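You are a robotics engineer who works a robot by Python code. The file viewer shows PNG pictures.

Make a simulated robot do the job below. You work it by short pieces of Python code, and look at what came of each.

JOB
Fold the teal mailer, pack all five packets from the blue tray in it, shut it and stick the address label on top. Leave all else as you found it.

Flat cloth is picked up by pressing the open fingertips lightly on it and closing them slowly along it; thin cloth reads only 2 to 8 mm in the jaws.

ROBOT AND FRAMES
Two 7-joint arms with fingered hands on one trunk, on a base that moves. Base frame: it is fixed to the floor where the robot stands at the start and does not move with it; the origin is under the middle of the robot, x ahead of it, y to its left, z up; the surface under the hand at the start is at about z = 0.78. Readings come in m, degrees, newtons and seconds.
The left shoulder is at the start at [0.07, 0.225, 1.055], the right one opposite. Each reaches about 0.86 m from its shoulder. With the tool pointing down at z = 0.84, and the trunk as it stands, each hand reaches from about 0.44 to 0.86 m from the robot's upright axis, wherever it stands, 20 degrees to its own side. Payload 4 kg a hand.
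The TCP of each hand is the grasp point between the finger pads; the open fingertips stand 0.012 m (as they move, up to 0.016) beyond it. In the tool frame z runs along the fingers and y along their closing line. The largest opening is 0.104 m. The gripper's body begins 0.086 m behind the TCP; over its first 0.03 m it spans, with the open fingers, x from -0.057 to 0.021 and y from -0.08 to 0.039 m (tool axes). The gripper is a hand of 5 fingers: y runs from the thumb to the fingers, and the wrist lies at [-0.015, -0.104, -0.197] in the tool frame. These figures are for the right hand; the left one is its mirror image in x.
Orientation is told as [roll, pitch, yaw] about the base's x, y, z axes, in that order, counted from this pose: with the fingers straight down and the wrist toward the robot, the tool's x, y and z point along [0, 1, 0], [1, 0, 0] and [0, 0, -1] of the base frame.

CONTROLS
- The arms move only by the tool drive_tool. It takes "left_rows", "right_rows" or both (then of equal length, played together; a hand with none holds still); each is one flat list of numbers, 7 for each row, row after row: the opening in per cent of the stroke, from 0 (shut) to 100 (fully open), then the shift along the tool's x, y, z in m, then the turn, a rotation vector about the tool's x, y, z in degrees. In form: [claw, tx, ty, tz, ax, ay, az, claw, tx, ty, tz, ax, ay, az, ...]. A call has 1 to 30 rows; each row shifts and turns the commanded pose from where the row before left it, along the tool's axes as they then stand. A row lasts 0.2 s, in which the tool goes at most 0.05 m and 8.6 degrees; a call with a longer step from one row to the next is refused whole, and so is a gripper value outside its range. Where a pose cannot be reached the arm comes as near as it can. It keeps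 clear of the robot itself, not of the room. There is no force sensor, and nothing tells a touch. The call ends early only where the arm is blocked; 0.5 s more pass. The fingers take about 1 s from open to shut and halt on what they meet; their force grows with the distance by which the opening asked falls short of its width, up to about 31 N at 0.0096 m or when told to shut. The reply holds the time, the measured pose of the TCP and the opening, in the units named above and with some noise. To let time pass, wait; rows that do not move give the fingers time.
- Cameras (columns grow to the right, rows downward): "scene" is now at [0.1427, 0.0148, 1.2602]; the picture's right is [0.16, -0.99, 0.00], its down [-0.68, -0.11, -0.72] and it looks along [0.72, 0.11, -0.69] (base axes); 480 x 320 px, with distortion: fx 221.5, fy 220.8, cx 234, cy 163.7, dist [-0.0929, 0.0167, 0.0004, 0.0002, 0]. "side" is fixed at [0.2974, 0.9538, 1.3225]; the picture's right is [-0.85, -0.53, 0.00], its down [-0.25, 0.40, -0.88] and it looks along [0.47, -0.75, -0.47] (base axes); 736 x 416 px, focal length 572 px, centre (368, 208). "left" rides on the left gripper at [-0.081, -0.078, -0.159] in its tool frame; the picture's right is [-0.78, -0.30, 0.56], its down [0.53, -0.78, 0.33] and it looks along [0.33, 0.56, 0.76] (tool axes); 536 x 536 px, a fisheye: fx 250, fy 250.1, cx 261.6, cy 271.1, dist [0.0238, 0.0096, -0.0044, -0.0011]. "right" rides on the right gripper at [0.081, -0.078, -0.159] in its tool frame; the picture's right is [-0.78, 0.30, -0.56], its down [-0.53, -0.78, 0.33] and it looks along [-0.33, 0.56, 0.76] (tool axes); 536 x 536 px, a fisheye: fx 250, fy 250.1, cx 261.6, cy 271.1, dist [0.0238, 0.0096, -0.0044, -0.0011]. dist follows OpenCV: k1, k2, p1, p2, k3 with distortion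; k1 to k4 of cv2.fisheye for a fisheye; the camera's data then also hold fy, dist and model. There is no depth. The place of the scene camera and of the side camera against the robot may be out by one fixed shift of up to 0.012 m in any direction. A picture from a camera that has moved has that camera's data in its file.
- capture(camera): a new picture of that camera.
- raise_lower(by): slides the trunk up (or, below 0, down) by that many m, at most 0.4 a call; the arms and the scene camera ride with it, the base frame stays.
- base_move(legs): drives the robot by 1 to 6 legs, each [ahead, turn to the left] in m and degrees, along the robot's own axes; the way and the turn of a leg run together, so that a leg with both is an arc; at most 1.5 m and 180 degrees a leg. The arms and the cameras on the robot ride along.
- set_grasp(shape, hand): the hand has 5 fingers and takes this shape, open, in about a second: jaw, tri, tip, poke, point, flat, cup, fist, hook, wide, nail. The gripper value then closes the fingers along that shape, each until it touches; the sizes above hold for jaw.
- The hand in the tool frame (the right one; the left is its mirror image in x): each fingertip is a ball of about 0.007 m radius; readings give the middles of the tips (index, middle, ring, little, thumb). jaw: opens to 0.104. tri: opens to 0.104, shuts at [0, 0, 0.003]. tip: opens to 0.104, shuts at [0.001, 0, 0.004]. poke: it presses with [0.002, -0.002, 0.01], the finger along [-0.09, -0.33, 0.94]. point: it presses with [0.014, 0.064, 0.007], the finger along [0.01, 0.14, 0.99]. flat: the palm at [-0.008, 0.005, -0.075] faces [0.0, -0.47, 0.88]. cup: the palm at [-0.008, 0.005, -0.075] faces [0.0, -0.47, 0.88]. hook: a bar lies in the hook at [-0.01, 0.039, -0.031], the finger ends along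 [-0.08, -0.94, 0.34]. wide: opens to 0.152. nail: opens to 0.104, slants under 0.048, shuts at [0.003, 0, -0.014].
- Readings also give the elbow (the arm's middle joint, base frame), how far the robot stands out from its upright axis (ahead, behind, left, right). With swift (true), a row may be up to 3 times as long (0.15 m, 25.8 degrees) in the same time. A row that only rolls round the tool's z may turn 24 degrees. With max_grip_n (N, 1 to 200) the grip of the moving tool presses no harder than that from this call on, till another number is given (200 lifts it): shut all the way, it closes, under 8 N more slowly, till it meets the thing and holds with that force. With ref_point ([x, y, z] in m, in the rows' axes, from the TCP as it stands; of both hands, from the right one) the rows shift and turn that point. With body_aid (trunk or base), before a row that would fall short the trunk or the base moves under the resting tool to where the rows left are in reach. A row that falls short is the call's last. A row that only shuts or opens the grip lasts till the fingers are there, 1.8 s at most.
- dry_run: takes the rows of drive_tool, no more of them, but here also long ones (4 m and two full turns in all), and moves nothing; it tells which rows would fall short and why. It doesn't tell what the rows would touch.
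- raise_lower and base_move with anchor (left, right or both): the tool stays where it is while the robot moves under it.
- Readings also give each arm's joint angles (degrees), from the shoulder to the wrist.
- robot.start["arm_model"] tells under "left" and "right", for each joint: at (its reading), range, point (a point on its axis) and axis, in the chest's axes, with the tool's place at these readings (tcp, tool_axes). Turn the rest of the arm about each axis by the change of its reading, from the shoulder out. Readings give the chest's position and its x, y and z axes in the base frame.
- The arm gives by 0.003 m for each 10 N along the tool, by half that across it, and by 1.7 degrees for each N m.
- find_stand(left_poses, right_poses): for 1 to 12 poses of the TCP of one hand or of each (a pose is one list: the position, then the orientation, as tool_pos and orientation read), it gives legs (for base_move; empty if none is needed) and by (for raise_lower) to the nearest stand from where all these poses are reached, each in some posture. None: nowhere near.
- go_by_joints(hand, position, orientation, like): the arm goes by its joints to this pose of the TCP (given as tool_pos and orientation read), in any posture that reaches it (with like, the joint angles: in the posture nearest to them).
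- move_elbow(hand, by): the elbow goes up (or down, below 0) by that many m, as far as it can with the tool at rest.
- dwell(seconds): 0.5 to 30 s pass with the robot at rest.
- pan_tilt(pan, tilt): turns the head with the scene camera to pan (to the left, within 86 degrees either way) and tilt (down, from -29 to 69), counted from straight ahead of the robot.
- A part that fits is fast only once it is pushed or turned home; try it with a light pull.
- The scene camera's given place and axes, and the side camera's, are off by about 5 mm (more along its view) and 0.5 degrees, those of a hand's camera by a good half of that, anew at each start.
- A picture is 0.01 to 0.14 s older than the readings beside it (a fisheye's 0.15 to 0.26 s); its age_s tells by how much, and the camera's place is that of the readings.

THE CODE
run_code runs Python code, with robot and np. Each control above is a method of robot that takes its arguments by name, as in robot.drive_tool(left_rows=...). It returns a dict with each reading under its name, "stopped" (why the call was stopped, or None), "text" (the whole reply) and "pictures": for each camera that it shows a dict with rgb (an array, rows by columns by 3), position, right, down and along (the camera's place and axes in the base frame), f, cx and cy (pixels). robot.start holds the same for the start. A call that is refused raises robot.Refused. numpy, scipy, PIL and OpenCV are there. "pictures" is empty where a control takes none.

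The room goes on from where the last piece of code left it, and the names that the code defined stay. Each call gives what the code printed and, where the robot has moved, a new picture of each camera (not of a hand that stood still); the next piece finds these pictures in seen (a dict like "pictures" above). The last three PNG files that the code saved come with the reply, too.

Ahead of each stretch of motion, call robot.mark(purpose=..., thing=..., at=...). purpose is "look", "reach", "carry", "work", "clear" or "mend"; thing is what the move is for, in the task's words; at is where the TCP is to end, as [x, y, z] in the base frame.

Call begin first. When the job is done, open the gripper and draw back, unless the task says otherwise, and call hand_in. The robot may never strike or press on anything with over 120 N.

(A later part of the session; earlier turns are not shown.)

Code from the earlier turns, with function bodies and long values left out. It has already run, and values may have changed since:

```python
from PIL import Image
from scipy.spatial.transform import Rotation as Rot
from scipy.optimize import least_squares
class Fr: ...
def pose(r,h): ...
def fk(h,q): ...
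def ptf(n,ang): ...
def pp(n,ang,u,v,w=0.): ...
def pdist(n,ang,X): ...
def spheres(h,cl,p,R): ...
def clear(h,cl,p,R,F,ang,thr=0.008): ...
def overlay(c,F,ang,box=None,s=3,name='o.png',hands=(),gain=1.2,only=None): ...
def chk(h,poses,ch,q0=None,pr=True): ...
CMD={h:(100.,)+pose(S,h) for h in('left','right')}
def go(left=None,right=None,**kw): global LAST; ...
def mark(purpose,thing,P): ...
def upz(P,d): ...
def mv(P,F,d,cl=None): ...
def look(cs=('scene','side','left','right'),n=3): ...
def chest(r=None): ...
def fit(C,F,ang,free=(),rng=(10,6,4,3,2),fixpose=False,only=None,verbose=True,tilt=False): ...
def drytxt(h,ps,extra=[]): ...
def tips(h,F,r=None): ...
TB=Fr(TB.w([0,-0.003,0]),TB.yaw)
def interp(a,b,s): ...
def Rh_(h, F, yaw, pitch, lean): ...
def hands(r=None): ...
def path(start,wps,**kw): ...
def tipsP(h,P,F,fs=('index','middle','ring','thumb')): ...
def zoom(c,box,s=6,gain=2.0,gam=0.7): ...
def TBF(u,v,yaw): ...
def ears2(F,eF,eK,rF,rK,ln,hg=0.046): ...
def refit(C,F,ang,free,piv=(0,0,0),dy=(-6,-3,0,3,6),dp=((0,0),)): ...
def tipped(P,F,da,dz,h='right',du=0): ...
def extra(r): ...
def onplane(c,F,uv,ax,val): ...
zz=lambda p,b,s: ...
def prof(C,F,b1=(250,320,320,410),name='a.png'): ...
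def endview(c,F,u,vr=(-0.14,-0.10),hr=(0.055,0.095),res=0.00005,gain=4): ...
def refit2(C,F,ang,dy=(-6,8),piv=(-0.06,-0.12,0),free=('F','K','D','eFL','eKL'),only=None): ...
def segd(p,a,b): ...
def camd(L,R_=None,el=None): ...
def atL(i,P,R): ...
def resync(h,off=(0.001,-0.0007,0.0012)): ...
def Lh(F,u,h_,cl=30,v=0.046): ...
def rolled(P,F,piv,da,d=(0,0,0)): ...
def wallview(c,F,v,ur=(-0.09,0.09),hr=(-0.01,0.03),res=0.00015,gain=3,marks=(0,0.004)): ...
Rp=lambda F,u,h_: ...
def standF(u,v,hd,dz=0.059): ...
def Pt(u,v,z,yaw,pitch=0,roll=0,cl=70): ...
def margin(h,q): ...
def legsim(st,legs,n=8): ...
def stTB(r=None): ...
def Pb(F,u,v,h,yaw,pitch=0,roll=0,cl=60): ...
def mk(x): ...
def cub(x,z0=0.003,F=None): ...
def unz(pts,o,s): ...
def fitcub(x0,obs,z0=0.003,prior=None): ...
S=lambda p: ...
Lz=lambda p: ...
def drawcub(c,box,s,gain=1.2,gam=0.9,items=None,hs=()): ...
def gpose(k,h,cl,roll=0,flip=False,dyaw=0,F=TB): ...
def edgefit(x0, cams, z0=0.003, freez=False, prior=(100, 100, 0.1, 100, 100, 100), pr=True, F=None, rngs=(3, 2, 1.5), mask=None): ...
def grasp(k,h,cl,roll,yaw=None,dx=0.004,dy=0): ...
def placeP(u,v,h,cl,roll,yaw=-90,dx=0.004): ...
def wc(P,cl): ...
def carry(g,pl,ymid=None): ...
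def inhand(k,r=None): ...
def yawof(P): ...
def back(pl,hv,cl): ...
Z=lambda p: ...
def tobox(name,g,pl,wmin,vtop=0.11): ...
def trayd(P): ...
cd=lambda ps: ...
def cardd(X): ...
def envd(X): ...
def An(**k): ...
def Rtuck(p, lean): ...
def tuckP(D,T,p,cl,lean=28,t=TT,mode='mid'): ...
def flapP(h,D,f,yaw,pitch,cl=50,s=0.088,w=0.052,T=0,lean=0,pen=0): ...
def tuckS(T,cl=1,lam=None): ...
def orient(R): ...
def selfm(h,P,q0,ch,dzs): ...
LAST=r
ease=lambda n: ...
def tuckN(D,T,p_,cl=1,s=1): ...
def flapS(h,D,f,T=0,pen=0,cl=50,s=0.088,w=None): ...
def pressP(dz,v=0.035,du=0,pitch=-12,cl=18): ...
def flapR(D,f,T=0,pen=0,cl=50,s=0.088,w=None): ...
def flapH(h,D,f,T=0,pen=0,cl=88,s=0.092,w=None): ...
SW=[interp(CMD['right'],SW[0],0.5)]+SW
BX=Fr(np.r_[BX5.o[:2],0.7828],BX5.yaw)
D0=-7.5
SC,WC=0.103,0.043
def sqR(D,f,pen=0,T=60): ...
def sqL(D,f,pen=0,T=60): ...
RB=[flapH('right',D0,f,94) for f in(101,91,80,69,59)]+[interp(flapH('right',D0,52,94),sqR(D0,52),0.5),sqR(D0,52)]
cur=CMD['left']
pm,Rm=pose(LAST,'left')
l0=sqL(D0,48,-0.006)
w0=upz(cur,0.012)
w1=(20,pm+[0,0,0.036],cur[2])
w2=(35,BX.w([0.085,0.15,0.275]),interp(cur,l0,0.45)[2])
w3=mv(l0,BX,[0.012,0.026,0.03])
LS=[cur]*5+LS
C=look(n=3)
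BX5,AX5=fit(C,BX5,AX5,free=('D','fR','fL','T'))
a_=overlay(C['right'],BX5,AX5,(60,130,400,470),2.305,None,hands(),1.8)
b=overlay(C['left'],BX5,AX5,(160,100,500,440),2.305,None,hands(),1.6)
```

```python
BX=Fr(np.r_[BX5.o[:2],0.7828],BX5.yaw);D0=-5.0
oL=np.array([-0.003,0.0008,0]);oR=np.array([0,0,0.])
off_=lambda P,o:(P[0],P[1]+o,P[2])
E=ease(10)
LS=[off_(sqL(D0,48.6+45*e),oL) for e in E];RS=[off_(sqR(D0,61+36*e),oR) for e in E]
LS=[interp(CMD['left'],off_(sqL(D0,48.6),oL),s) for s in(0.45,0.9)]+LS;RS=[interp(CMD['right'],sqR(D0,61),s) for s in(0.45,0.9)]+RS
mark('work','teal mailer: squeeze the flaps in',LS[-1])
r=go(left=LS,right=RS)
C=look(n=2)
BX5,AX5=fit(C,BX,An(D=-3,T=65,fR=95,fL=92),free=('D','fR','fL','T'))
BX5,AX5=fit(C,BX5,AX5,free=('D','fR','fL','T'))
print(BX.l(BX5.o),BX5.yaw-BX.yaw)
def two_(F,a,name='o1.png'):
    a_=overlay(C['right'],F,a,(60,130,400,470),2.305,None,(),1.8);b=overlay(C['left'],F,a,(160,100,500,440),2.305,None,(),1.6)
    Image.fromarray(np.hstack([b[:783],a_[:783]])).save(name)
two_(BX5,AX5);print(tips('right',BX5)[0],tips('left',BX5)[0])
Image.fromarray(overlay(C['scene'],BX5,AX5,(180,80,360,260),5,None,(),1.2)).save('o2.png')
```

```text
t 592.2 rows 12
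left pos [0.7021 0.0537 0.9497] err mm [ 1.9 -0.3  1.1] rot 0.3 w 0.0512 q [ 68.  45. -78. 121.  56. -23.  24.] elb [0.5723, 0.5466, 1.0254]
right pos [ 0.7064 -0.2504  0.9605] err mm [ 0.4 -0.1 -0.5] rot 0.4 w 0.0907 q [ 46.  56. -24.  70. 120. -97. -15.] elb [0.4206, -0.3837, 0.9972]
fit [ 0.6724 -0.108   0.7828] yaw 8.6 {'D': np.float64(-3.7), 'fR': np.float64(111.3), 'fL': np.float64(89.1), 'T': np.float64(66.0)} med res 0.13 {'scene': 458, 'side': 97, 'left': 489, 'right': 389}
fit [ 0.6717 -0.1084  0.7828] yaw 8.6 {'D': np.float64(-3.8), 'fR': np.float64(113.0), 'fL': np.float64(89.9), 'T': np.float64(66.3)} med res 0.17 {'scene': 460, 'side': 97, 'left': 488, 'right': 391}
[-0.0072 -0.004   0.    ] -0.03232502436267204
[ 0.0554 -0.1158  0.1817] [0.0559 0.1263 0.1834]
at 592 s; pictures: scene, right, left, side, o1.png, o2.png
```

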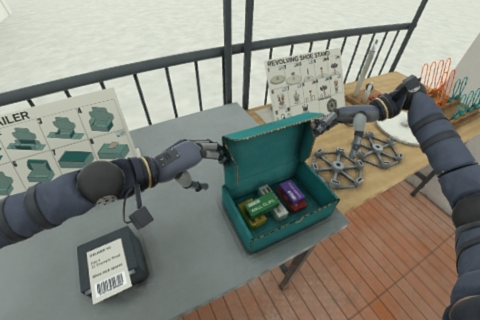

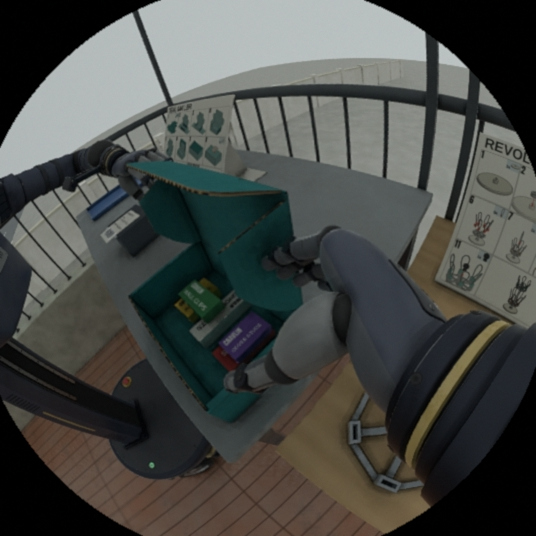

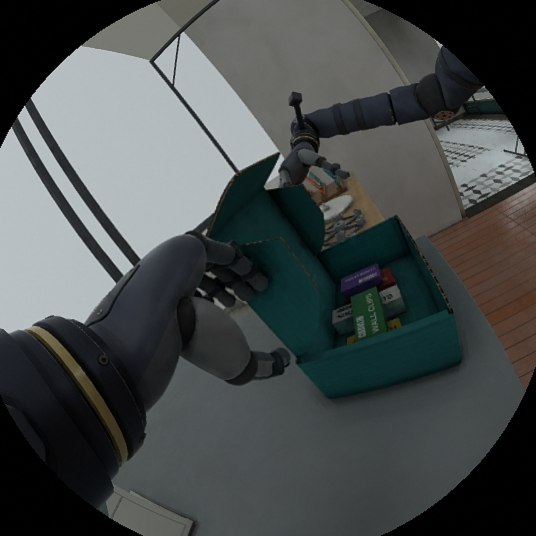

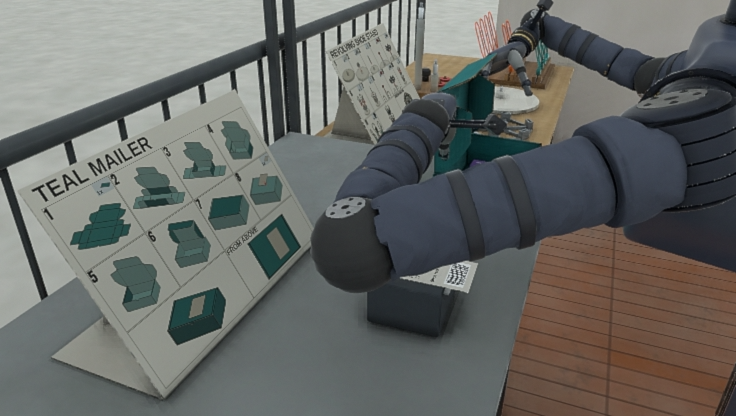

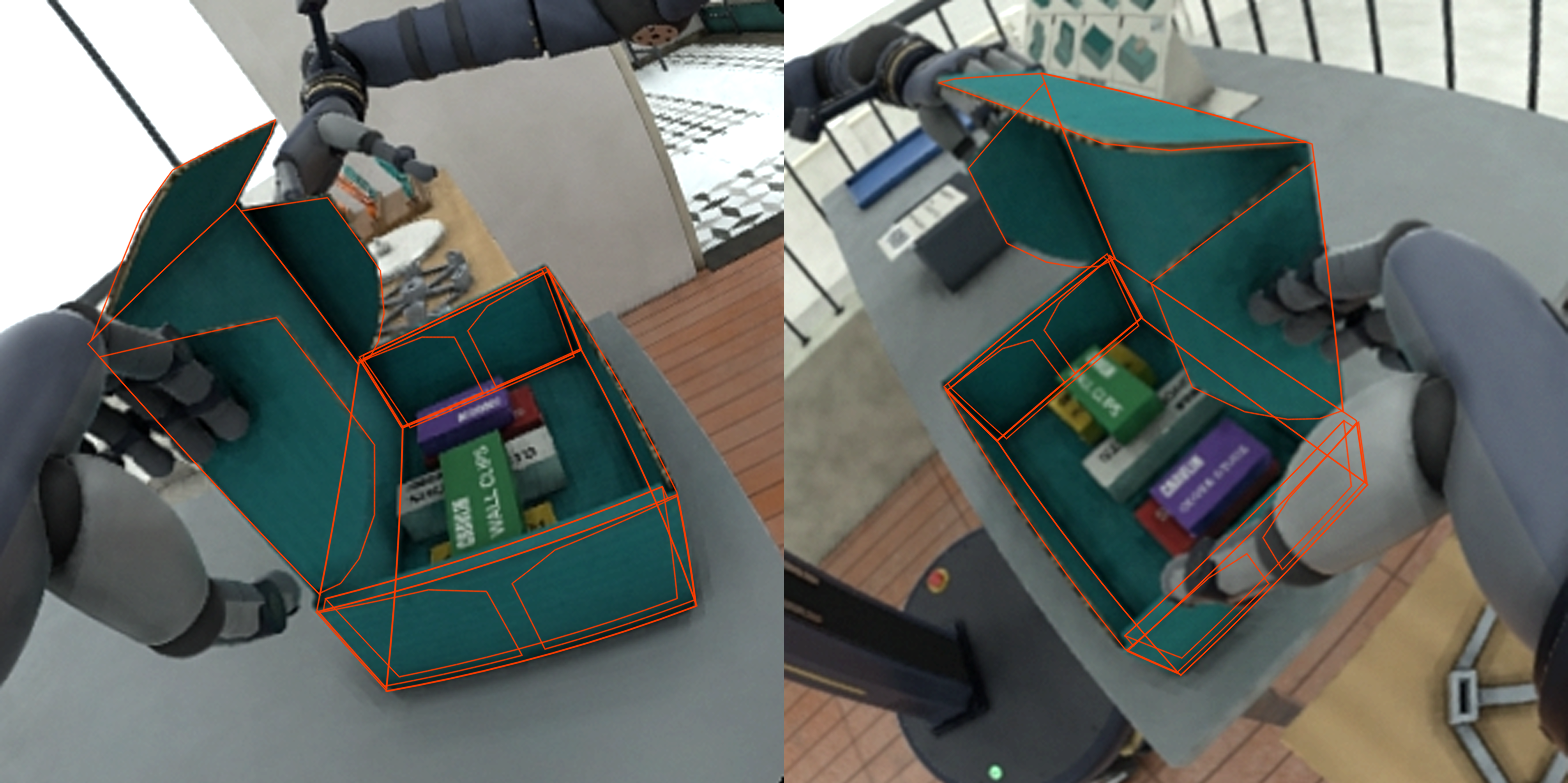

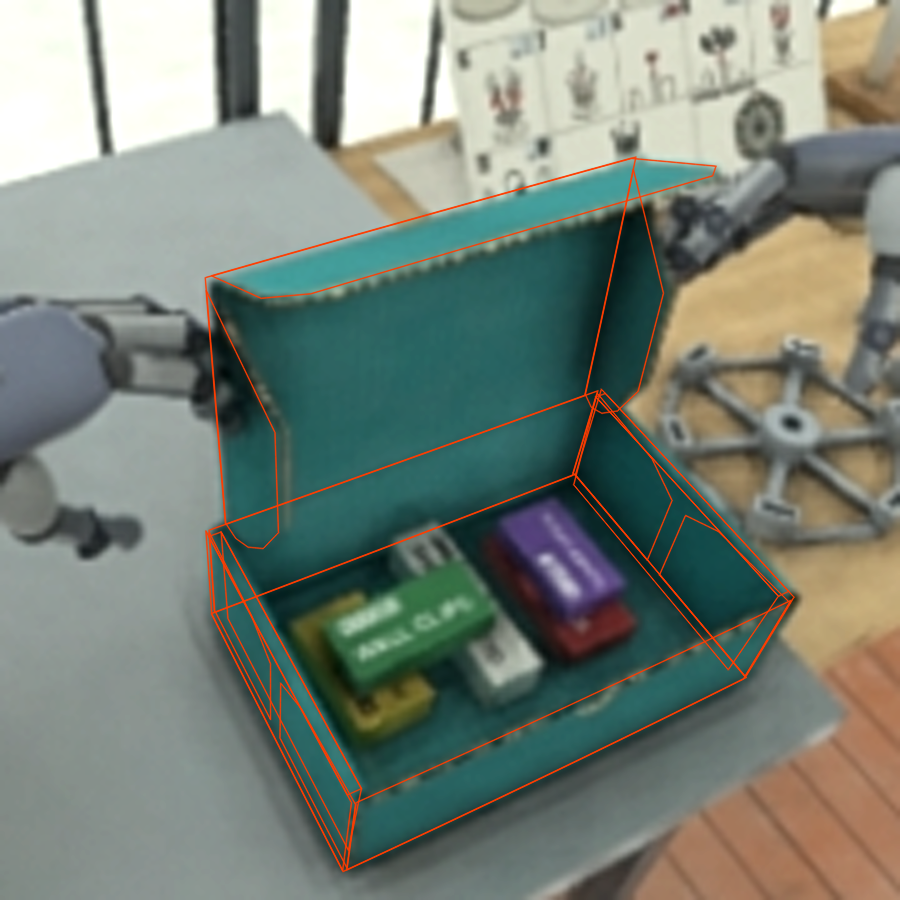

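```python
BX=Fr(np.r_[BX5.o[:2],0.7828],BX5.yaw);D0=-3.8
HG_=np.array([0.0835,0,0.0762])
def swing(h,P,tip,dD,dv=0):
    d=tip-HG_;Rm=Rot.from_euler('y',-dD,degrees=True).as_matrix();return (P[0],P[1]+BX.R@(Rm@d-d+[0,dv,0]),P[2])
tL,tR=tips('left',BX)[0],tips('right',BX)[0];PL0,PR0=CMD['left'],CMD['right']
E=ease(9)
LS=[swing('left',PL0,tL,28*e,-0.002*min(1,e*5)) for e in E];RS=[swing('right',PR0,tR,28*e) for e in E]
print(tipsP('left',LS[-1],BX)[0],tipsP('right',RS[-1],BX)[0])
mark('work','teal mailer: lower the lid, flaps inside',swing('left',PL0,tL,54))
r=go(left=LS,right=RS)
C=look(n=2)
BX5,AX5=fit(C,BX,An(D=22,T=66,fR=112,fL=91),free=('D','fR','fL','T'))
BX5,AX5=fit(C,BX5,AX5,free=('D','fR','fL','T'))
print(BX.l(BX5.o),BX5.yaw-BX.yaw)
two_(BX5,AX5);print(tips('right',BX5)[0],tips('left',BX5)[0])
Image.fromarray(overlay(C['scene'],BX5,AX5,(180,80,360,260),5,None,(),1.2)).save('o2.png')
```

```text
[0.0064 0.125  0.1571] [ 0.01   -0.1152  0.1571]
t 594.8 rows 9
left pos [0.6563 0.0439 0.9254] err mm [ 2.3 -1.1  2.3] rot 0.3 w 0.0523 q [ 57.  43. -73. 128.  41. -29.  31.] elb [0.5521, 0.5439, 0.9844]
right pos [ 0.6603 -0.2564  0.9354] err mm [ 0.   0.8 -0. ] rot 0.2 w 0.0922 q [ 32.  63. -18.  79. 125. -93. -18.] elb [0.3702, -0.399, 0.9953]
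fit [ 0.6673 -0.1135  0.7828] yaw 10.5 {'D': np.float64(18.2), 'fR': np.float64(106.7), 'fL': np.float64(82.2), 'T': np.float64(70.8)} med res 0.20 {'scene': 356, 'side': 61, 'left': 392, 'right': 277}
fit [ 0.6668 -0.1144  0.7828] yaw 10.6 {'D': np.float64(16.3), 'fR': np.float64(104.5), 'fL': np.float64(83.5), 'T': np.float64(73.0)} med res 0.21 {'scene': 362, 'side': 67, 'left': 405, 'right': 278}
[-0.0057 -0.0052  0.    ] 2.0439797610742243
[ 0.0115 -0.1086  0.1557] [0.0195 0.1281 0.1591]
at 595 s; pictures: scene, right, left, side, o1.png, o2.png
```

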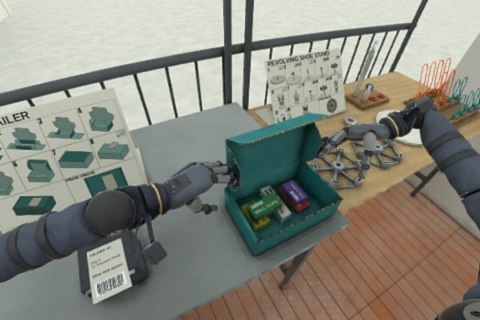

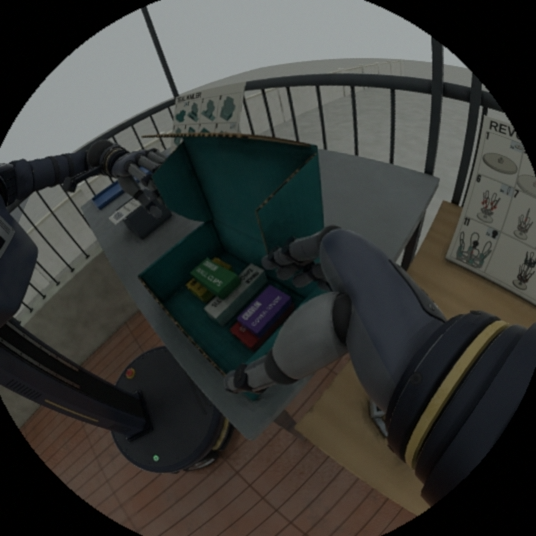

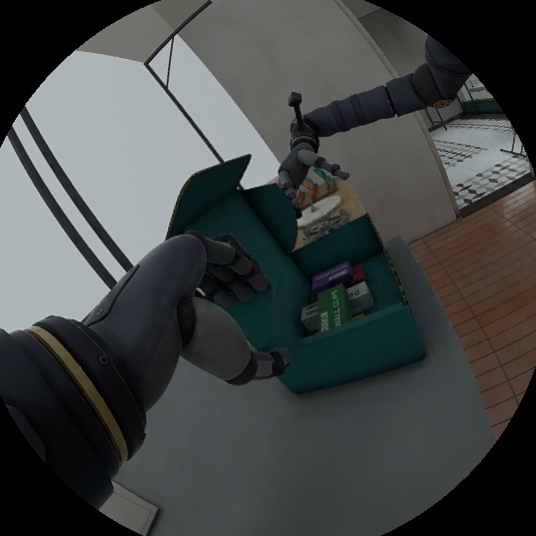

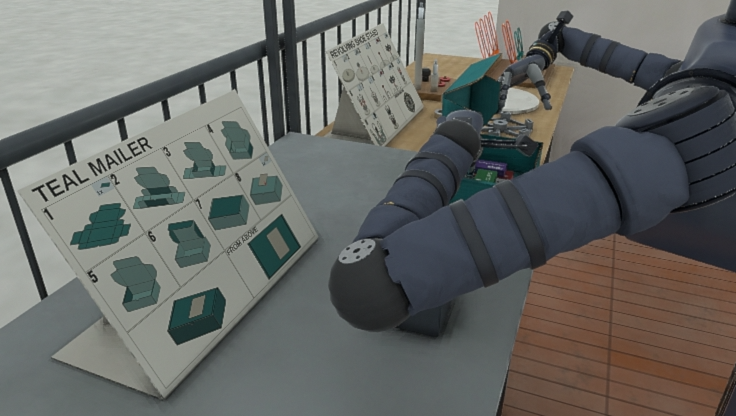

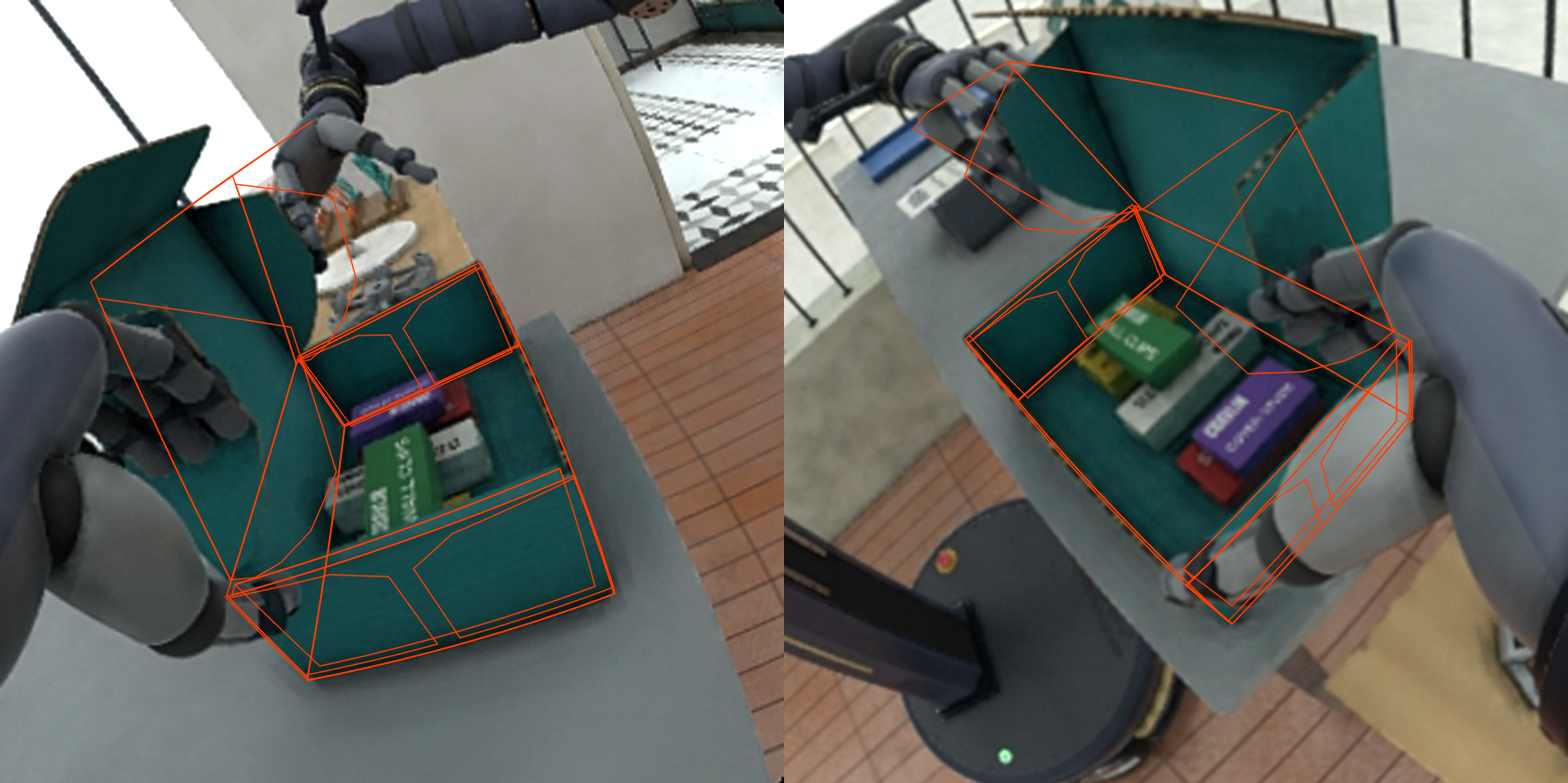

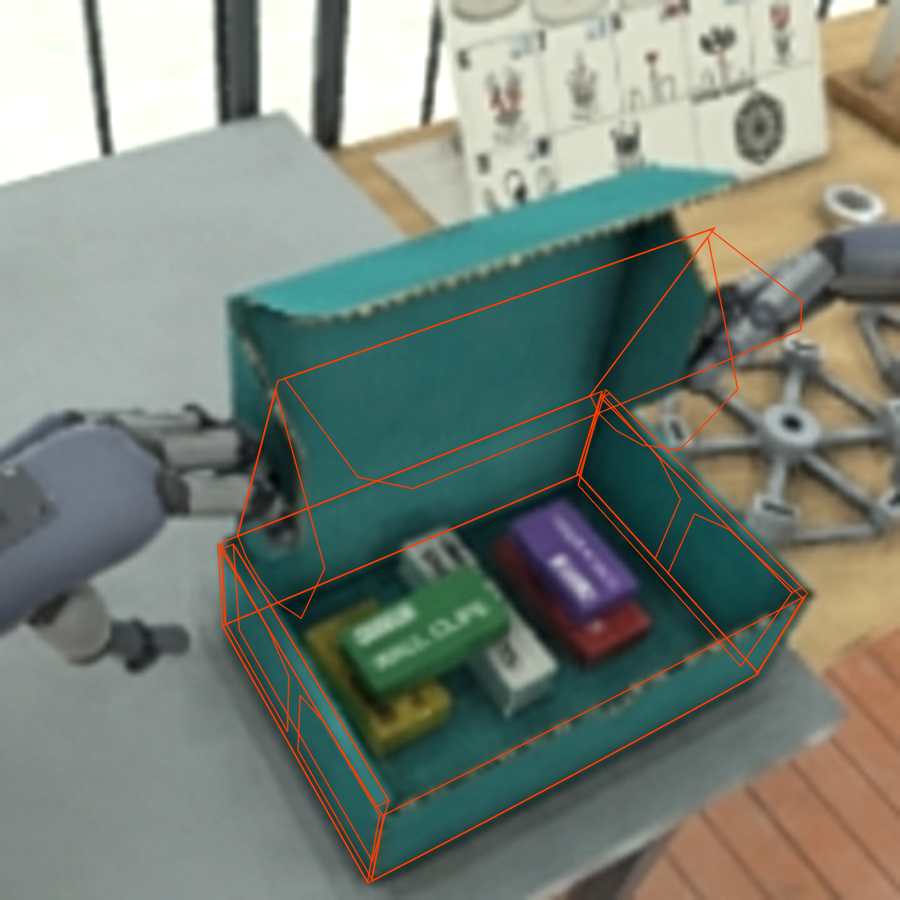

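```python
C=look(n=4)
BX5,AX5=fit(C,BX5,An(D=-1,T=66,fR=105,fL=86),free=('D','fR','fL','T'))
BX5,AX5=fit(C,BX5,AX5,free=('D','fR','fL','T'))
print(BX.l(BX5.o),BX5.yaw-BX.yaw,TB.l(BX5.w([[-0.085,0.129,0],[-0.085,-0.129,0],[0.085,-0.129,0]])))
two_(BX5,AX5)
for h,n in(('left','fL'),('right','fR')):
    Rp_,t_=ptf(n,AX5);print(h,np.round((tips(h,BX5)-t_)@Rp_-[0.161,0.116 if h=='left' else -0.116,-0.0013],4))
Image.fromarray(overlay(C['scene'],BX5,AX5,(180,80,360,260),5,None,(),1.2)).save('o2.png')
```

```text
fit [ 0.6667 -0.1148  0.7828] yaw 10.6 {'D': np.float64(-2.2), 'fR': np.float64(101.4), 'fL': np.float64(85.1), 'T': np.float64(66.3)} med res 0.08 {'scene': 456, 'side': 101, 'left': 464, 'right': 374}
fit [ 0.6667 -0.1148  0.7828] yaw 10.5 {'D': np.float64(-2.4), 'fR': np.float64(100.9), 'fL': np.float64(85.1), 'T': np.float64(66.4)} med res 0.06 {'scene': 456, 'side': 101, 'left': 463, 'right': 374}
[-0.0058 -0.0057  0.    ] 1.9487081346658002 [[0.0364 0.2888 0.0028]
 [0.0359 0.0308 0.0028]
 [0.2059 0.0305 0.0028]]
left [[ 0.0801  0.0683 -0.0067]
 [ 0.0805  0.0527 -0.0113]
 [ 0.083   0.0372 -0.0171]
 [ 0.0941  0.0232 -0.026 ]
 [ 0.0406  0.0777 -0.0607]]
right [[ 0.0765 -0.075  -0.0065]
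 [ 0.0647 -0.0671 -0.0144]
 [ 0.0555 -0.0591 -0.0252]
 [ 0.055  -0.0444 -0.0443]
 [ 0.0658 -0.1567 -0.0746]]
at 595 s; pictures: o1.png, o2.png
```

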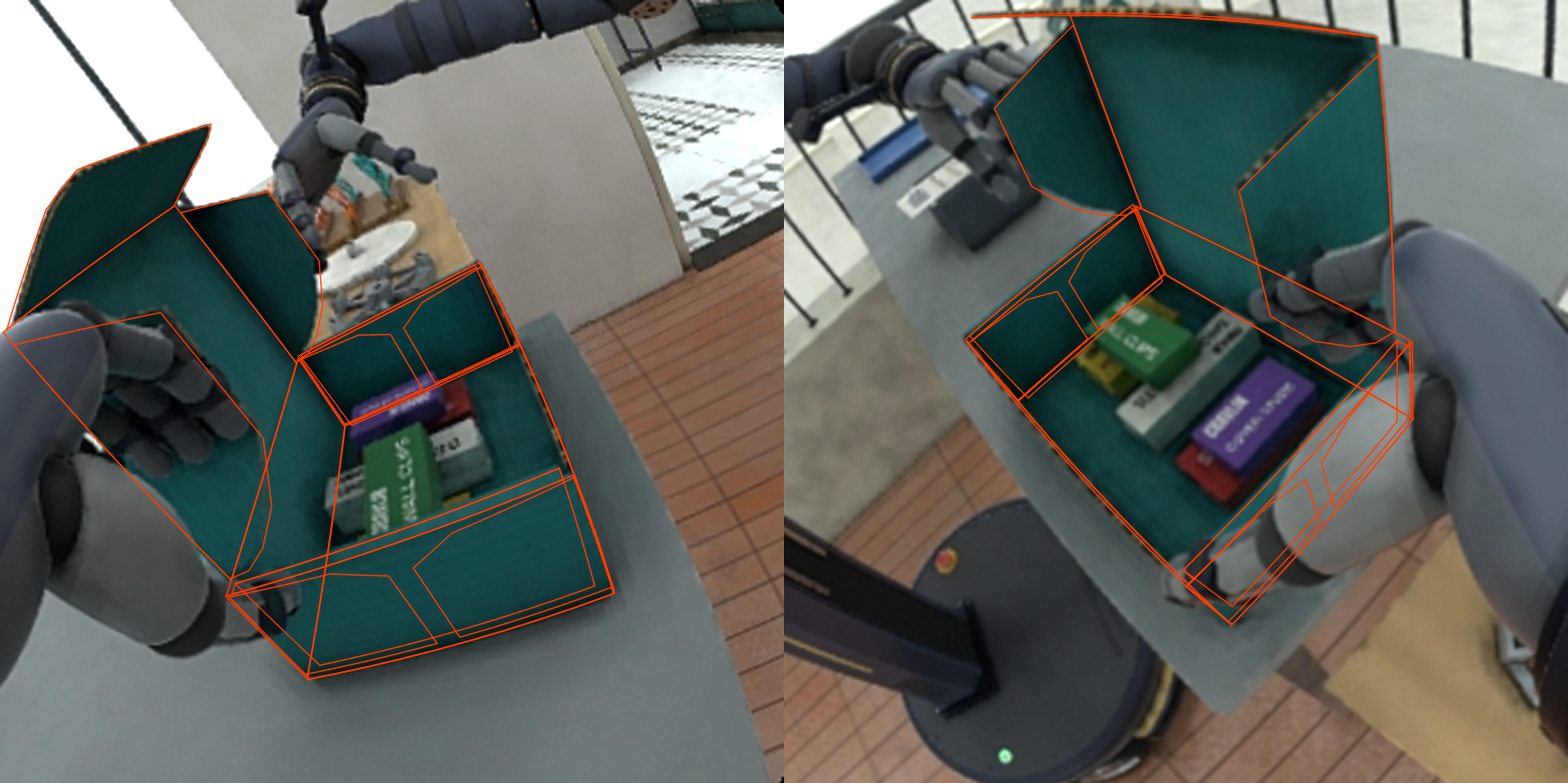

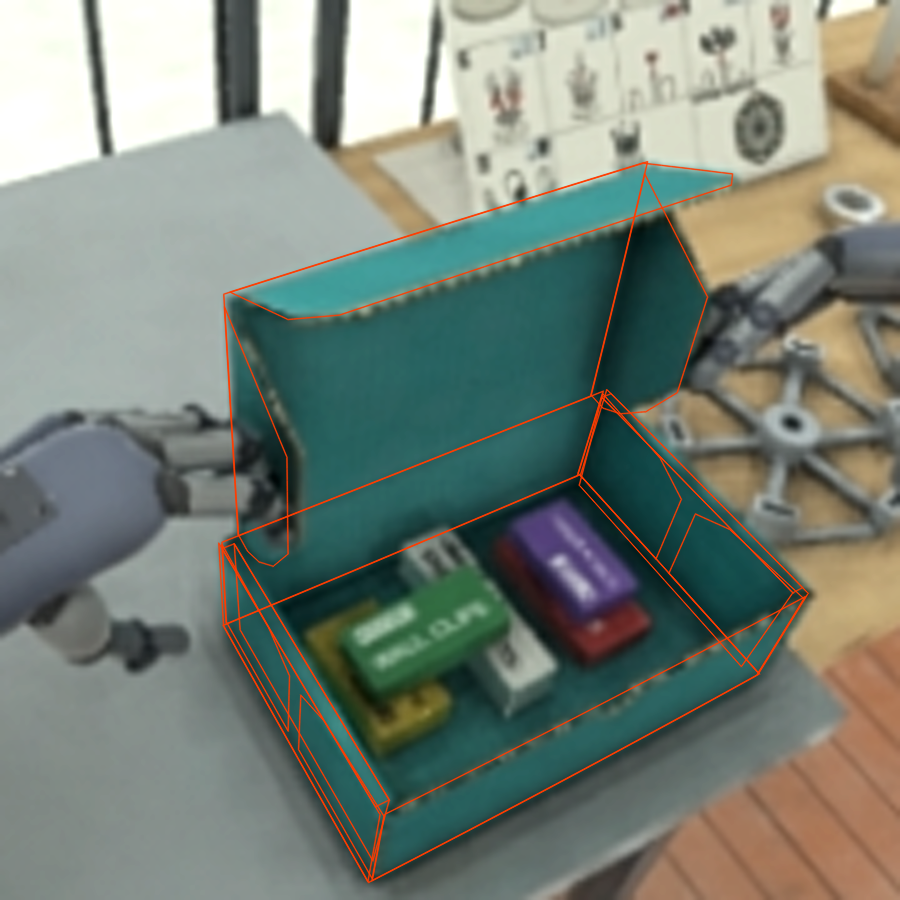

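```python
BX=Fr(np.r_[BX5.o[:2],0.7828],BX5.yaw);D0=-2.5
def span(D,T,f,t=0.017,vf=0.068,s=0.104,w=0.046,gap=0.0,x0=None,gi=0.0015):
    a=An(D=D,T=T,fL=f);Th=pp('fL',a,0.161+s,0.116+w,-0.0013-0.0085);Mi=pp('T',a,0.321+t,vf,-0.0013-0.0085-gap)
    RT,tT=ptf('T',a);Rl=BX.R@Rot.from_euler('y',-D,degrees=True).as_matrix()@BX.R.T;Rn=Rl@Rh_('left',BX,84,46,0)
    def mk(x): return (x[6],x[:3],Rot.from_rotvec(x[3:6]).as_matrix()@Rn)
    def f_(x):
        t4=tipsP('left',mk(x),BX);gI=-((t4[0]-tT)@RT)[2]-0.0013-0.0085
        return np.r_[(t4[3]-Th)*1000,(t4[1]-Mi)*1000,(gI-gi-gap)*150,x[3:6]*2]
    s_=least_squares(f_,np.r_[BX.w((Th+Mi)/2),0,0,0,75],x_scale=[.01]*3+[.1]*3+[10]);return mk(s_.x)
for D,T,f in((D0,66,56),(D0,72,75),(D0,76,93),(20,80,93),(45,80,93),(55,80,93)):
    P=span(D,T,f);a=An(D=D,T=T,fL=f);print(D,T,f,'claw %.0f'%P[0],np.round(BX.R.T@P[2][:,2],2),np.round(BX.R.T@P[2][:,1],2),clear('left',*P,BX,a,0.02));chk('left',[P],chest(),LAST['left_joint angles'])
    X,r_,N=spheres('left',*P);d=pdist('T',a,BX.l(X))-r_;N=np.array(N);print('     ',{n:round(float(d[N==n].min()*1000),1) for n in('indexT','middleT','ringT','littleT','indexM','indexP','palm')})
```

```text
-2.5 66 56 claw 91 [-0.24 -0.69 -0.68] [ 0.13 -0.72  0.68] ['D:ringT 7', 'T:indexT -3', 'fL:thumbT -0']
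   [ 57.  31. -58. 106. 103. -33. -20.] err 0 mm 0 deg elbow [0.58 0.48 0.97]
      {'indexT': -2.5, 'middleT': 0.1, 'ringT': 6.9, 'littleT': 23.9, 'indexM': 8.8, 'indexP': 19.5, 'palm': 39.1}
-2.5 72 75 claw 83 [-0.13 -0.74 -0.66] [ 0.21 -0.67  0.71] ['D:ringT 5', 'T:indexT -1', 'fL:thumbT 0']
   [ 65.  36. -71. 113.  80. -16.   7.] err 0 mm 0 deg elbow [0.59 0.51 1.  ]
      {'indexT': -1.3, 'middleT': 0.1, 'ringT': 5.4, 'littleT': 20.1, 'indexM': 9.4, 'indexP': 19.6, 'palm': 36.3}
-2.5 76 93 claw 75 [-0.03 -0.8  -0.6 ] [ 0.26 -0.59  0.76] ['D:ringT 4', 'T:indexT -0', 'fL:thumbT 0']
   [ 57.  34. -67. 117.  44. -17.  35.] err 0 mm 0 deg elbow [0.57 0.5  0.97]
      {'indexT': -0.5, 'middleT': 0.0, 'ringT': 4.1, 'littleT': 16.5, 'indexM': 9.6, 'indexP': 19.2, 'palm': 33.4}
20 80 93 claw 74 [ 0.24 -0.79 -0.57] [-0.05 -0.6   0.8 ] ['D:ringT 3', 'T:middleT 0', 'fL:thumbT 0']
   [ 44.  30. -64. 127.  18. -24.  26.] err 0 mm 0 deg elbow [0.54 0.48 0.91]
      {'indexT': 0.2, 'middleT': 0.0, 'ringT': 3.5, 'littleT': 15.7, 'indexM': 10.6, 'indexP': 20.9, 'palm': 34.7}
45 80 93 claw 74 [ 0.46 -0.79 -0.42] [-0.39 -0.6   0.7 ] ['D:ringT 3', 'T:middleT 0', 'fL:thumbT 0']
   [ 31.  29. -68. 129.  -4. -19.   7.] err 0 mm 0 deg elbow [0.49 0.48 0.87]
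      {'indexT': 0.2, 'middleT': 0.0, 'ringT': 3.5, 'littleT': 15.7, 'indexM': 10.6, 'indexP': 20.9, 'palm': 34.7}
55 80 93 claw 74 [ 0.52 -0.79 -0.33] [-0.5  -0.6   0.62] ['eFL:thumbT 19', 'sL:thumbT 13', 'tL:thumbT 12', 'iL:thumbT 12', 'D:ringT 3', 'T:middleT 0', 'fL:thumbT 0']
   [ 25.  28. -68. 127. -10. -14.  -2.] err 0 mm 0 deg elbow [0.47 0.48 0.85]
      {'indexT': 0.2, 'middleT': 0.0, 'ringT': 3.5, 'littleT': 15.7, 'indexM': 10.6, 'indexP': 20.9, 'palm': 34.7}
at 595 s; pictures: none, as the robot has not moved
```

```python
def span2(D,T,f,roll,t=0.02,vf=0.052,s=0.116,cl=None,gap=0.0,w0=0.042):
    # middle tip over the tuck, thumb on the flap; roll about V given, thumb's w free
    a=An(D=D,T=T,fL=f);RT,tT=ptf('T',a);RF,tF=ptf('fL',a)
    Rr=BX.R@Rot.from_euler('y',-roll,degrees=True).as_matrix()@BX.R.T
    def mk(x): return (x[5],x[:3],Rr@Rh_('left',BX,x[3],x[4],0))
    def f_(x):
        t4=tipsP('left',mk(x),BX);Y=(t4[:3]-tT)@RT;g=-Y[:,2]-0.0013-0.0085;Z=(t4[3]-tF)@RF
        return np.r_[(Y[1,0]-0.321-t)*1000,(Y[1,1]-vf)*1000,(min(g[0],g[1])-gap)*1000,(Z[2]+0.0013+0.0085)*1000,(Z[0]-0.161-s)*300,(Z[1]-0.116-w0)*300,(x[3]-84)*0.15]
    s_=least_squares(f_,np.r_[BX.w(pp('T',a,0.34,0.09,0.02)),84,40,80],x_scale=[.01]*3+[10]*3);return mk(s_.x)
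def farm(h,q,ch):
    pts=ch.w(fk(h,q)[2]);X=np.linspace(pts[3],pts[5],12);D=envd(X);return min(D['label'].min(),D['printer'].min())-0.05
q=np.array(LAST['left_joint angles'])
for D,T,f,ro in((D0,66,56,-18),(D0,72,75,-14),(D0,76,93,-10),(15,79,93,2),(30,80,93,12),(48,80,93,24)):
    P=span2(D,T,f,ro);a=An(D=D,T=T,fL=f);RF,tF=ptf('fL',a);print(D,T,f,'claw %.0f'%P[0],np.round(BX.R.T@P[2][:,2],2),np.round((tipsP('left',P,BX)[3]-tF)@RF-[0.161,0.116,0],3),clear('left',*P,BX,a,0.02))
    q,_=chk('left',[P],chest(),q)
    X,r_,N=spheres('left',*P);d=np.minimum(pdist('T',a,BX.l(X)),pdist('D',a,BX.l(X)))-r_;N=np.array(N);print('     ',{n:round(float(d[N==n].min()*1000),1) for n in('indexT','middleT','ringT','littleT')},'forearm %.3f'%farm('left',q,chest()))
```

```text
-2.5 66 56 claw 96 [-0.31 -0.57 -0.76] [ 0.116  0.044 -0.01 ] ['D:ringT 8', 'T:indexT 0', 'fL:thumbT -0']
   [ 63.  27. -58. 100. 104. -44. -16.] err 0 mm 0 deg elbow [0.61 0.46 0.99]
      {'indexT': 0.0, 'middleT': 1.7, 'ringT': 8.1, 'littleT': 25.8} forearm 0.103
-2.5 72 75 claw 86 [-0.19 -0.62 -0.76] [ 0.116  0.043 -0.01 ] ['D:ringT 7', 'T:indexT 0', 'fL:thumbT -0']
   [ 62.  28. -60. 107.  87. -37.  -1.] err 0 mm 0 deg elbow [0.6  0.47 0.99]
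      {'indexT': 0.0, 'middleT': 1.3, 'ringT': 6.9, 'littleT': 23.0} forearm 0.104
-2.5 76 93 claw 77 [-0.07 -0.66 -0.75] [ 0.116  0.042 -0.01 ] ['D:ringT 7', 'T:indexT 0', 'fL:thumbT -0']
   [ 58.  27. -58. 113.  67. -37.  11.] err 0 mm 0 deg elbow [0.59 0.46 0.97]
      {'indexT': 0.0, 'middleT': 1.4, 'ringT': 6.9, 'littleT': 21.4} forearm 0.084
15 79 93 claw 75 [ 0.04 -0.66 -0.75] [ 0.116  0.043 -0.01 ] ['D:ringT 3', 'T:middleT -0', 'fL:thumbT 0']
   [ 55.  27. -60. 120.  57. -36.   7.] err 0 mm 0 deg elbow [0.58 0.46 0.95]
      {'indexT': 1.2, 'middleT': -0.0, 'ringT': 3.1, 'littleT': 17.4} forearm 0.073
30 80 93 claw 75 [ 0.12 -0.67 -0.73] [ 0.117  0.044 -0.01 ] ['D:ringT 2', 'T:middleT -0', 'fL:thumbT 0']
   [ 52.  27. -64. 125.  50. -35.   2.] err 0 mm 0 deg elbow [0.57 0.47 0.94]
      {'indexT': 2.9, 'middleT': -0.0, 'ringT': 1.2, 'littleT': 15.5} forearm 0.060
48 80 93 claw 75 [ 0.22 -0.67 -0.71] [ 0.117  0.044 -0.01 ] ['D:ringT -0', 'T:ringT -1', 'fL:thumbT 0']
   [ 50.  27. -70. 127.  41. -33.  -6.] err 0 mm 0 deg elbow [0.56 0.47 0.93]
      {'indexT': 4.5, 'middleT': -0.1, 'ringT': -0.7, 'littleT': 13.9} forearm 0.045
at 595 s; pictures: none, as the robot has not moved
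```

```python
SC,WC=0.100,0.050
l0=span2(D0,66,50,-18,gap=0.004);cur=CMD['left']
w1=mv(cur,BX,[0.012,0.036,0.004],55);w2=(88,BX.w([0.058,0.178,0.245]),interp(cur,l0,0.6)[2]);w3=mv(wc(l0,100),BX,[0,0.022,0.022])
LS=path(cur,[w1+(0.012,),w2+(0.03,),w3+(0.03,),l0+(0.014,)])
r0=sqR(D0,58);rc=CMD['right']
RS=path(rc,[mv(rc,BX,[0.010,-0.016,0.003])+(0.012,),mv(r0,BX,[-0.008,-0.008,-0.008])+(0.012,),r0+(0.008,)])
print(len(LS),len(RS),drytxt('left',LS),drytxt('right',RS))
for i,P in enumerate(LS): print(i,clear('left',*P,BX,An(D=-4,T=66,fL=58),0.012),clear('right',*RS[min(i,len(RS)-1)],BX,An(D=-4,T=66,fR=67),0.012))
```

```text
11 7 every row is in reach every row is in reach
0 ['fL:middleT -7'] ['fR:indexP -10']
1 ['fL:indexT -1'] ['fR:indexM -9']
2 ['fL:indexT 3'] ['fR:indexT -7']
3 ['fL:indexT 0'] ['fR:indexT 4']
4 ['fL:indexT -3'] ['fR:indexT 11']
5 [] ['fR:indexT 11']
6 [] ['fR:indexT 7']
7 [] ['fR:indexT 7']
8 [] ['fR:indexT 7']
9 ['fL:thumbT 8'] ['fR:indexT 7']
10 ['D:ringT 12', 'T:indexT 1', 'fL:thumbT 4'] ['fR:indexT 7']
at 595 s; pictures: scene, side
```

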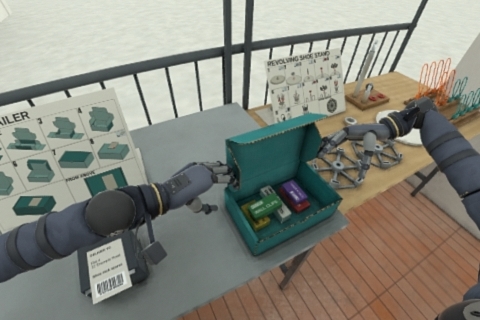

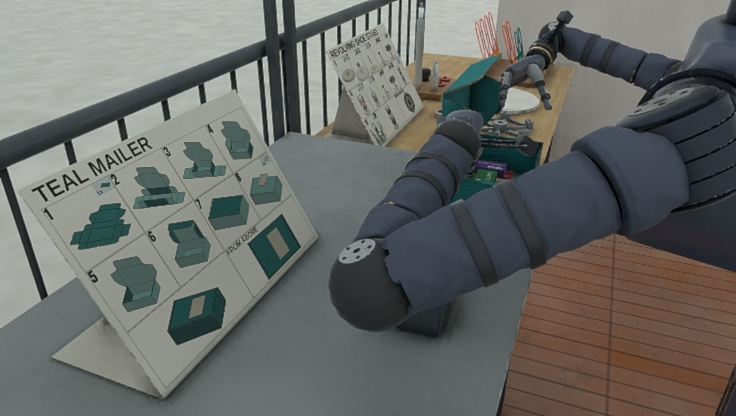

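```python
w1=mv(cur,BX,[0.012,0.042,0.004],52);w2=(85,BX.w([0.058,0.198,0.245]),interp(cur,l0,0.6)[2]);w3=mv(wc(l0,100),BX,[0,0.022,0.024]);l0=upz(l0,0.002)
LS=path(cur,[w1+(0.014,),w2+(0.03,),w3+(0.03,),l0+(0.014,)])
print([clear('left',*P,BX,An(D=-4,T=66,fL=56),0.006) for P in LS])
mark('mend','teal mailer: new hold on the lid and its flaps',l0)
r=go(left=LS,right=RS)
C=look(n=3)
BX5,AX5=fit(C,BX,An(D=-4,T=66,fR=68,fL=56),free=('D','fR','fL','T'))
BX5,AX5=fit(C,BX5,AX5,free=('D','fR','fL','T'))
print(BX.l(BX5.o),BX5.yaw-BX.yaw)
two_(BX5,AX5);print(tips('right',BX5)[0],tips('left',BX5))
```

```text
[['fL:middleT -8'], ['fL:indexT 2'], [], [], ['fL:indexT 4'], [], [], [], [], [], [], ['T:indexT 3', 'fL:thumbT 3']]
t 598.5 rows 12
left pos [ 0.7142 -0.0014  1.0156] err mm [ 1.9 -0.3  1. ] rot 0.4 w 0.0948 q [ 74.  31. -71.  98. 121. -36. -25.] elb [0.6188, 0.479, 1.0424]
right pos [ 0.7016 -0.2857  0.9563] err mm [ 0.4 -0.7  0.3] rot 0.1 w 0.0907 q [ 43.  60. -22.  67. 122. -96. -16.] elb [0.398, -0.3924, 1.0018]
fit [ 0.6758 -0.115   0.7828] yaw 15.2 {'D': np.float64(-4.7), 'fR': np.float64(79.2), 'fL': np.float64(56.9), 'T': np.float64(66.5)} med res 0.23 {'scene': 480, 'side': 65, 'left': 425, 'right': 425}
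fit [ 0.677  -0.1148  0.7828] yaw 16.0 {'D': np.float64(-5.3), 'fR': np.float64(65.7), 'fL': np.float64(57.2), 'T': np.float64(67.0)} med res 0.19 {'scene': 499, 'side': 65, 'left': 425, 'right': 451}
[ 0.0101 -0.0018  0.    ] 5.458561373848079
[ 0.0253 -0.1507  0.1777] [[0.0602 0.0508 0.2664]
 [0.0751 0.046  0.2602]
 [0.0926 0.0442 0.2578]
 [0.1137 0.0533 0.2667]
 [0.067  0.1469 0.1977]]
at 605 s; pictures: scene, right, left, side, o1.png
```

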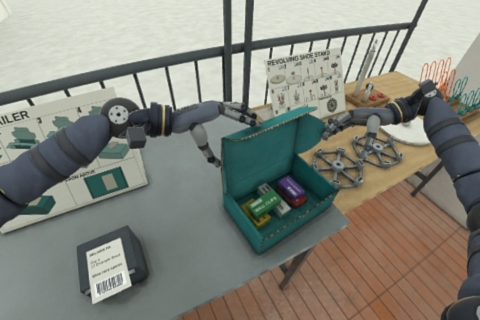

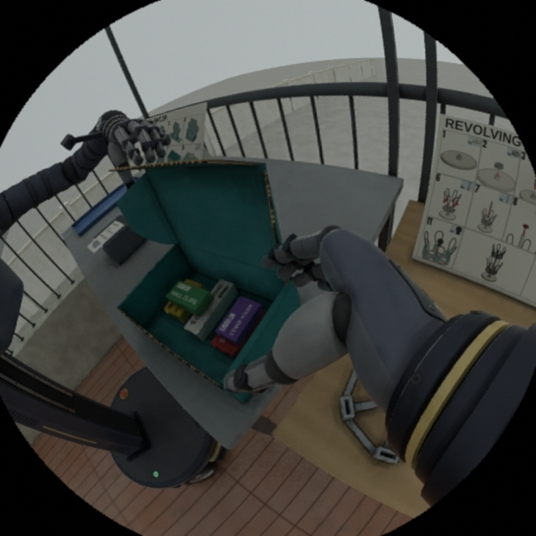

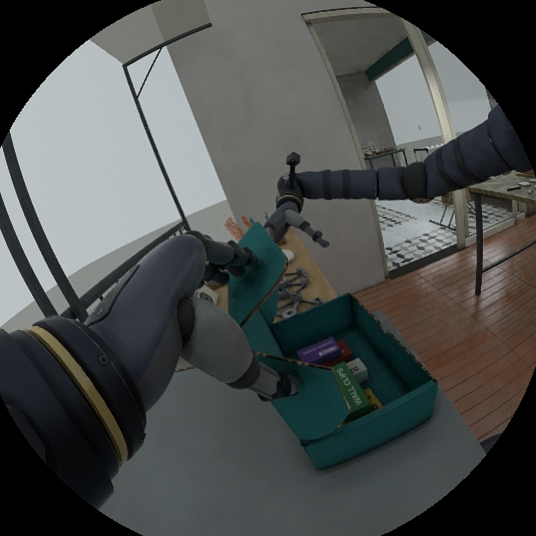

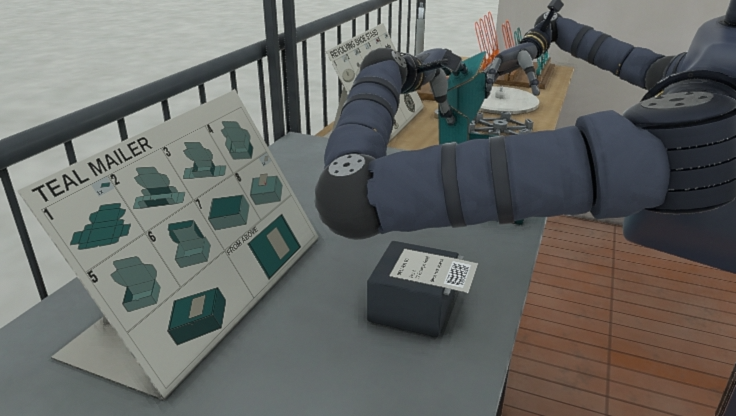

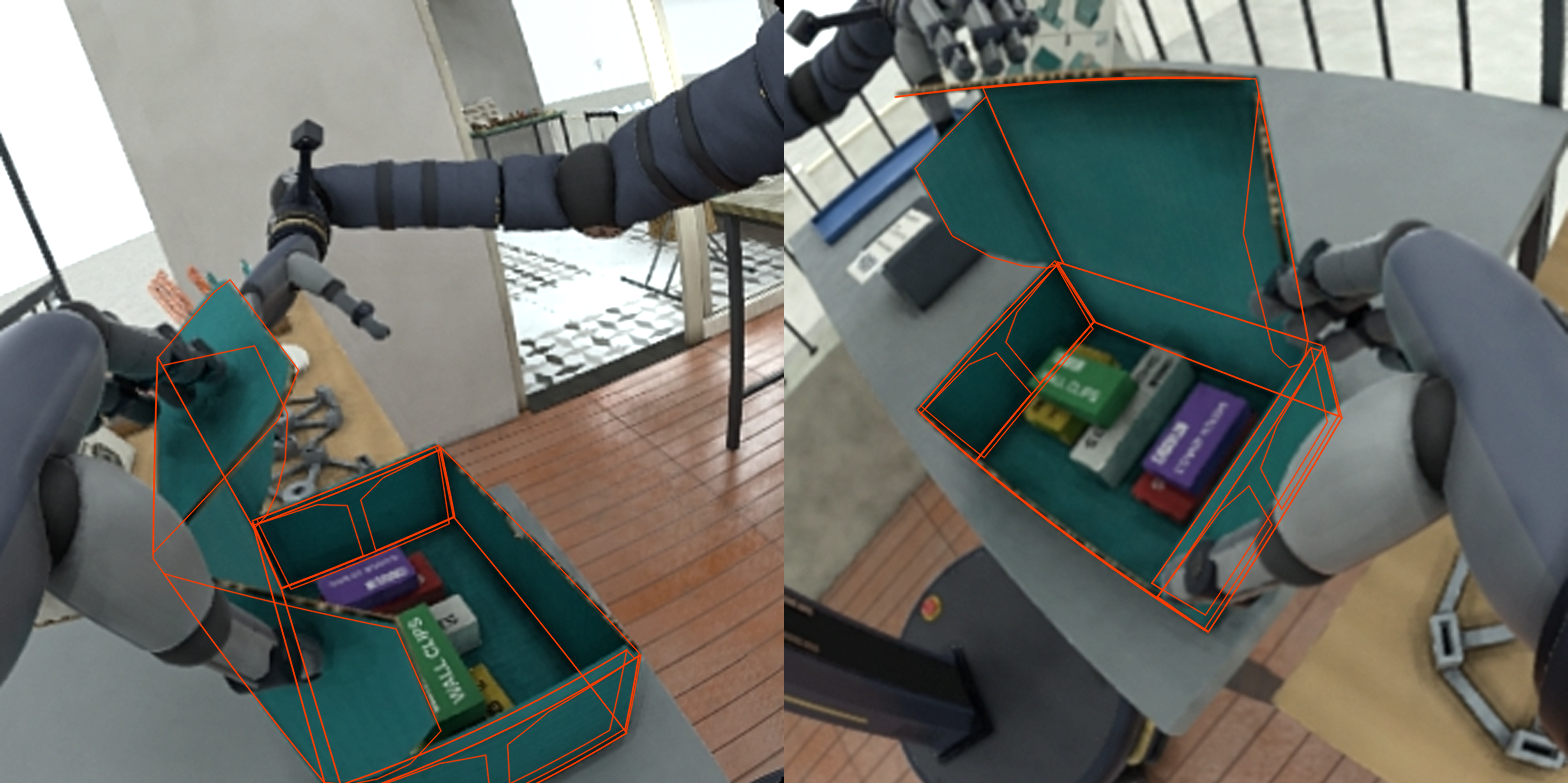

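```python
BX=Fr(np.r_[BX5.o[:2],0.7828],BX5.yaw)
Fq,Aq=fit(C,BX,An(D=-5.3,T=67,fR=52,fL=57),free=('fR',),fixpose=True,only=('fR',),rng=(4,3,2))
AX5['fR']=Aq['fR']
Rp_,t_=ptf('fR',AX5);print(np.round((tips('right',BX)-t_)@Rp_-[0.161,-0.116,-0.0013],4))
print(TB.l(BX.w([[-0.085,0.129,0],[-0.085,-0.129,0],[0.085,-0.129,0]])))
Image.fromarray(np.hstack([zoom(C['right'],(230,150,350,310),5,2.2,0.8),overlay(C['right'],BX,AX5,(230,150,350,310),5,None,hands(),2.2)])).save('a1.png')
Image.fromarray(overlay(C['scene'],BX,AX5,(280,95,370,185),9,None,hands(),1.2)).save('a2.png')
```

```text
fit [ 0.677  -0.1148  0.7828] yaw 16.0 {'fR': np.float64(51.5)} med res 0.08 {'scene': 19, 'side': 13, 'left': 9, 'right': 18}
[[ 0.0957 -0.0743  0.0147]
 [ 0.0828 -0.0762  0.0038]
 [ 0.0734 -0.0812 -0.0084]
 [ 0.0723 -0.0906 -0.0306]
 [ 0.0787 -0.1725  0.0524]]
[[0.0346 0.2783 0.0028]
 [0.0587 0.0214 0.0028]
 [0.228  0.0373 0.0028]]
at 605 s; pictures: a1.png, a2.png
```

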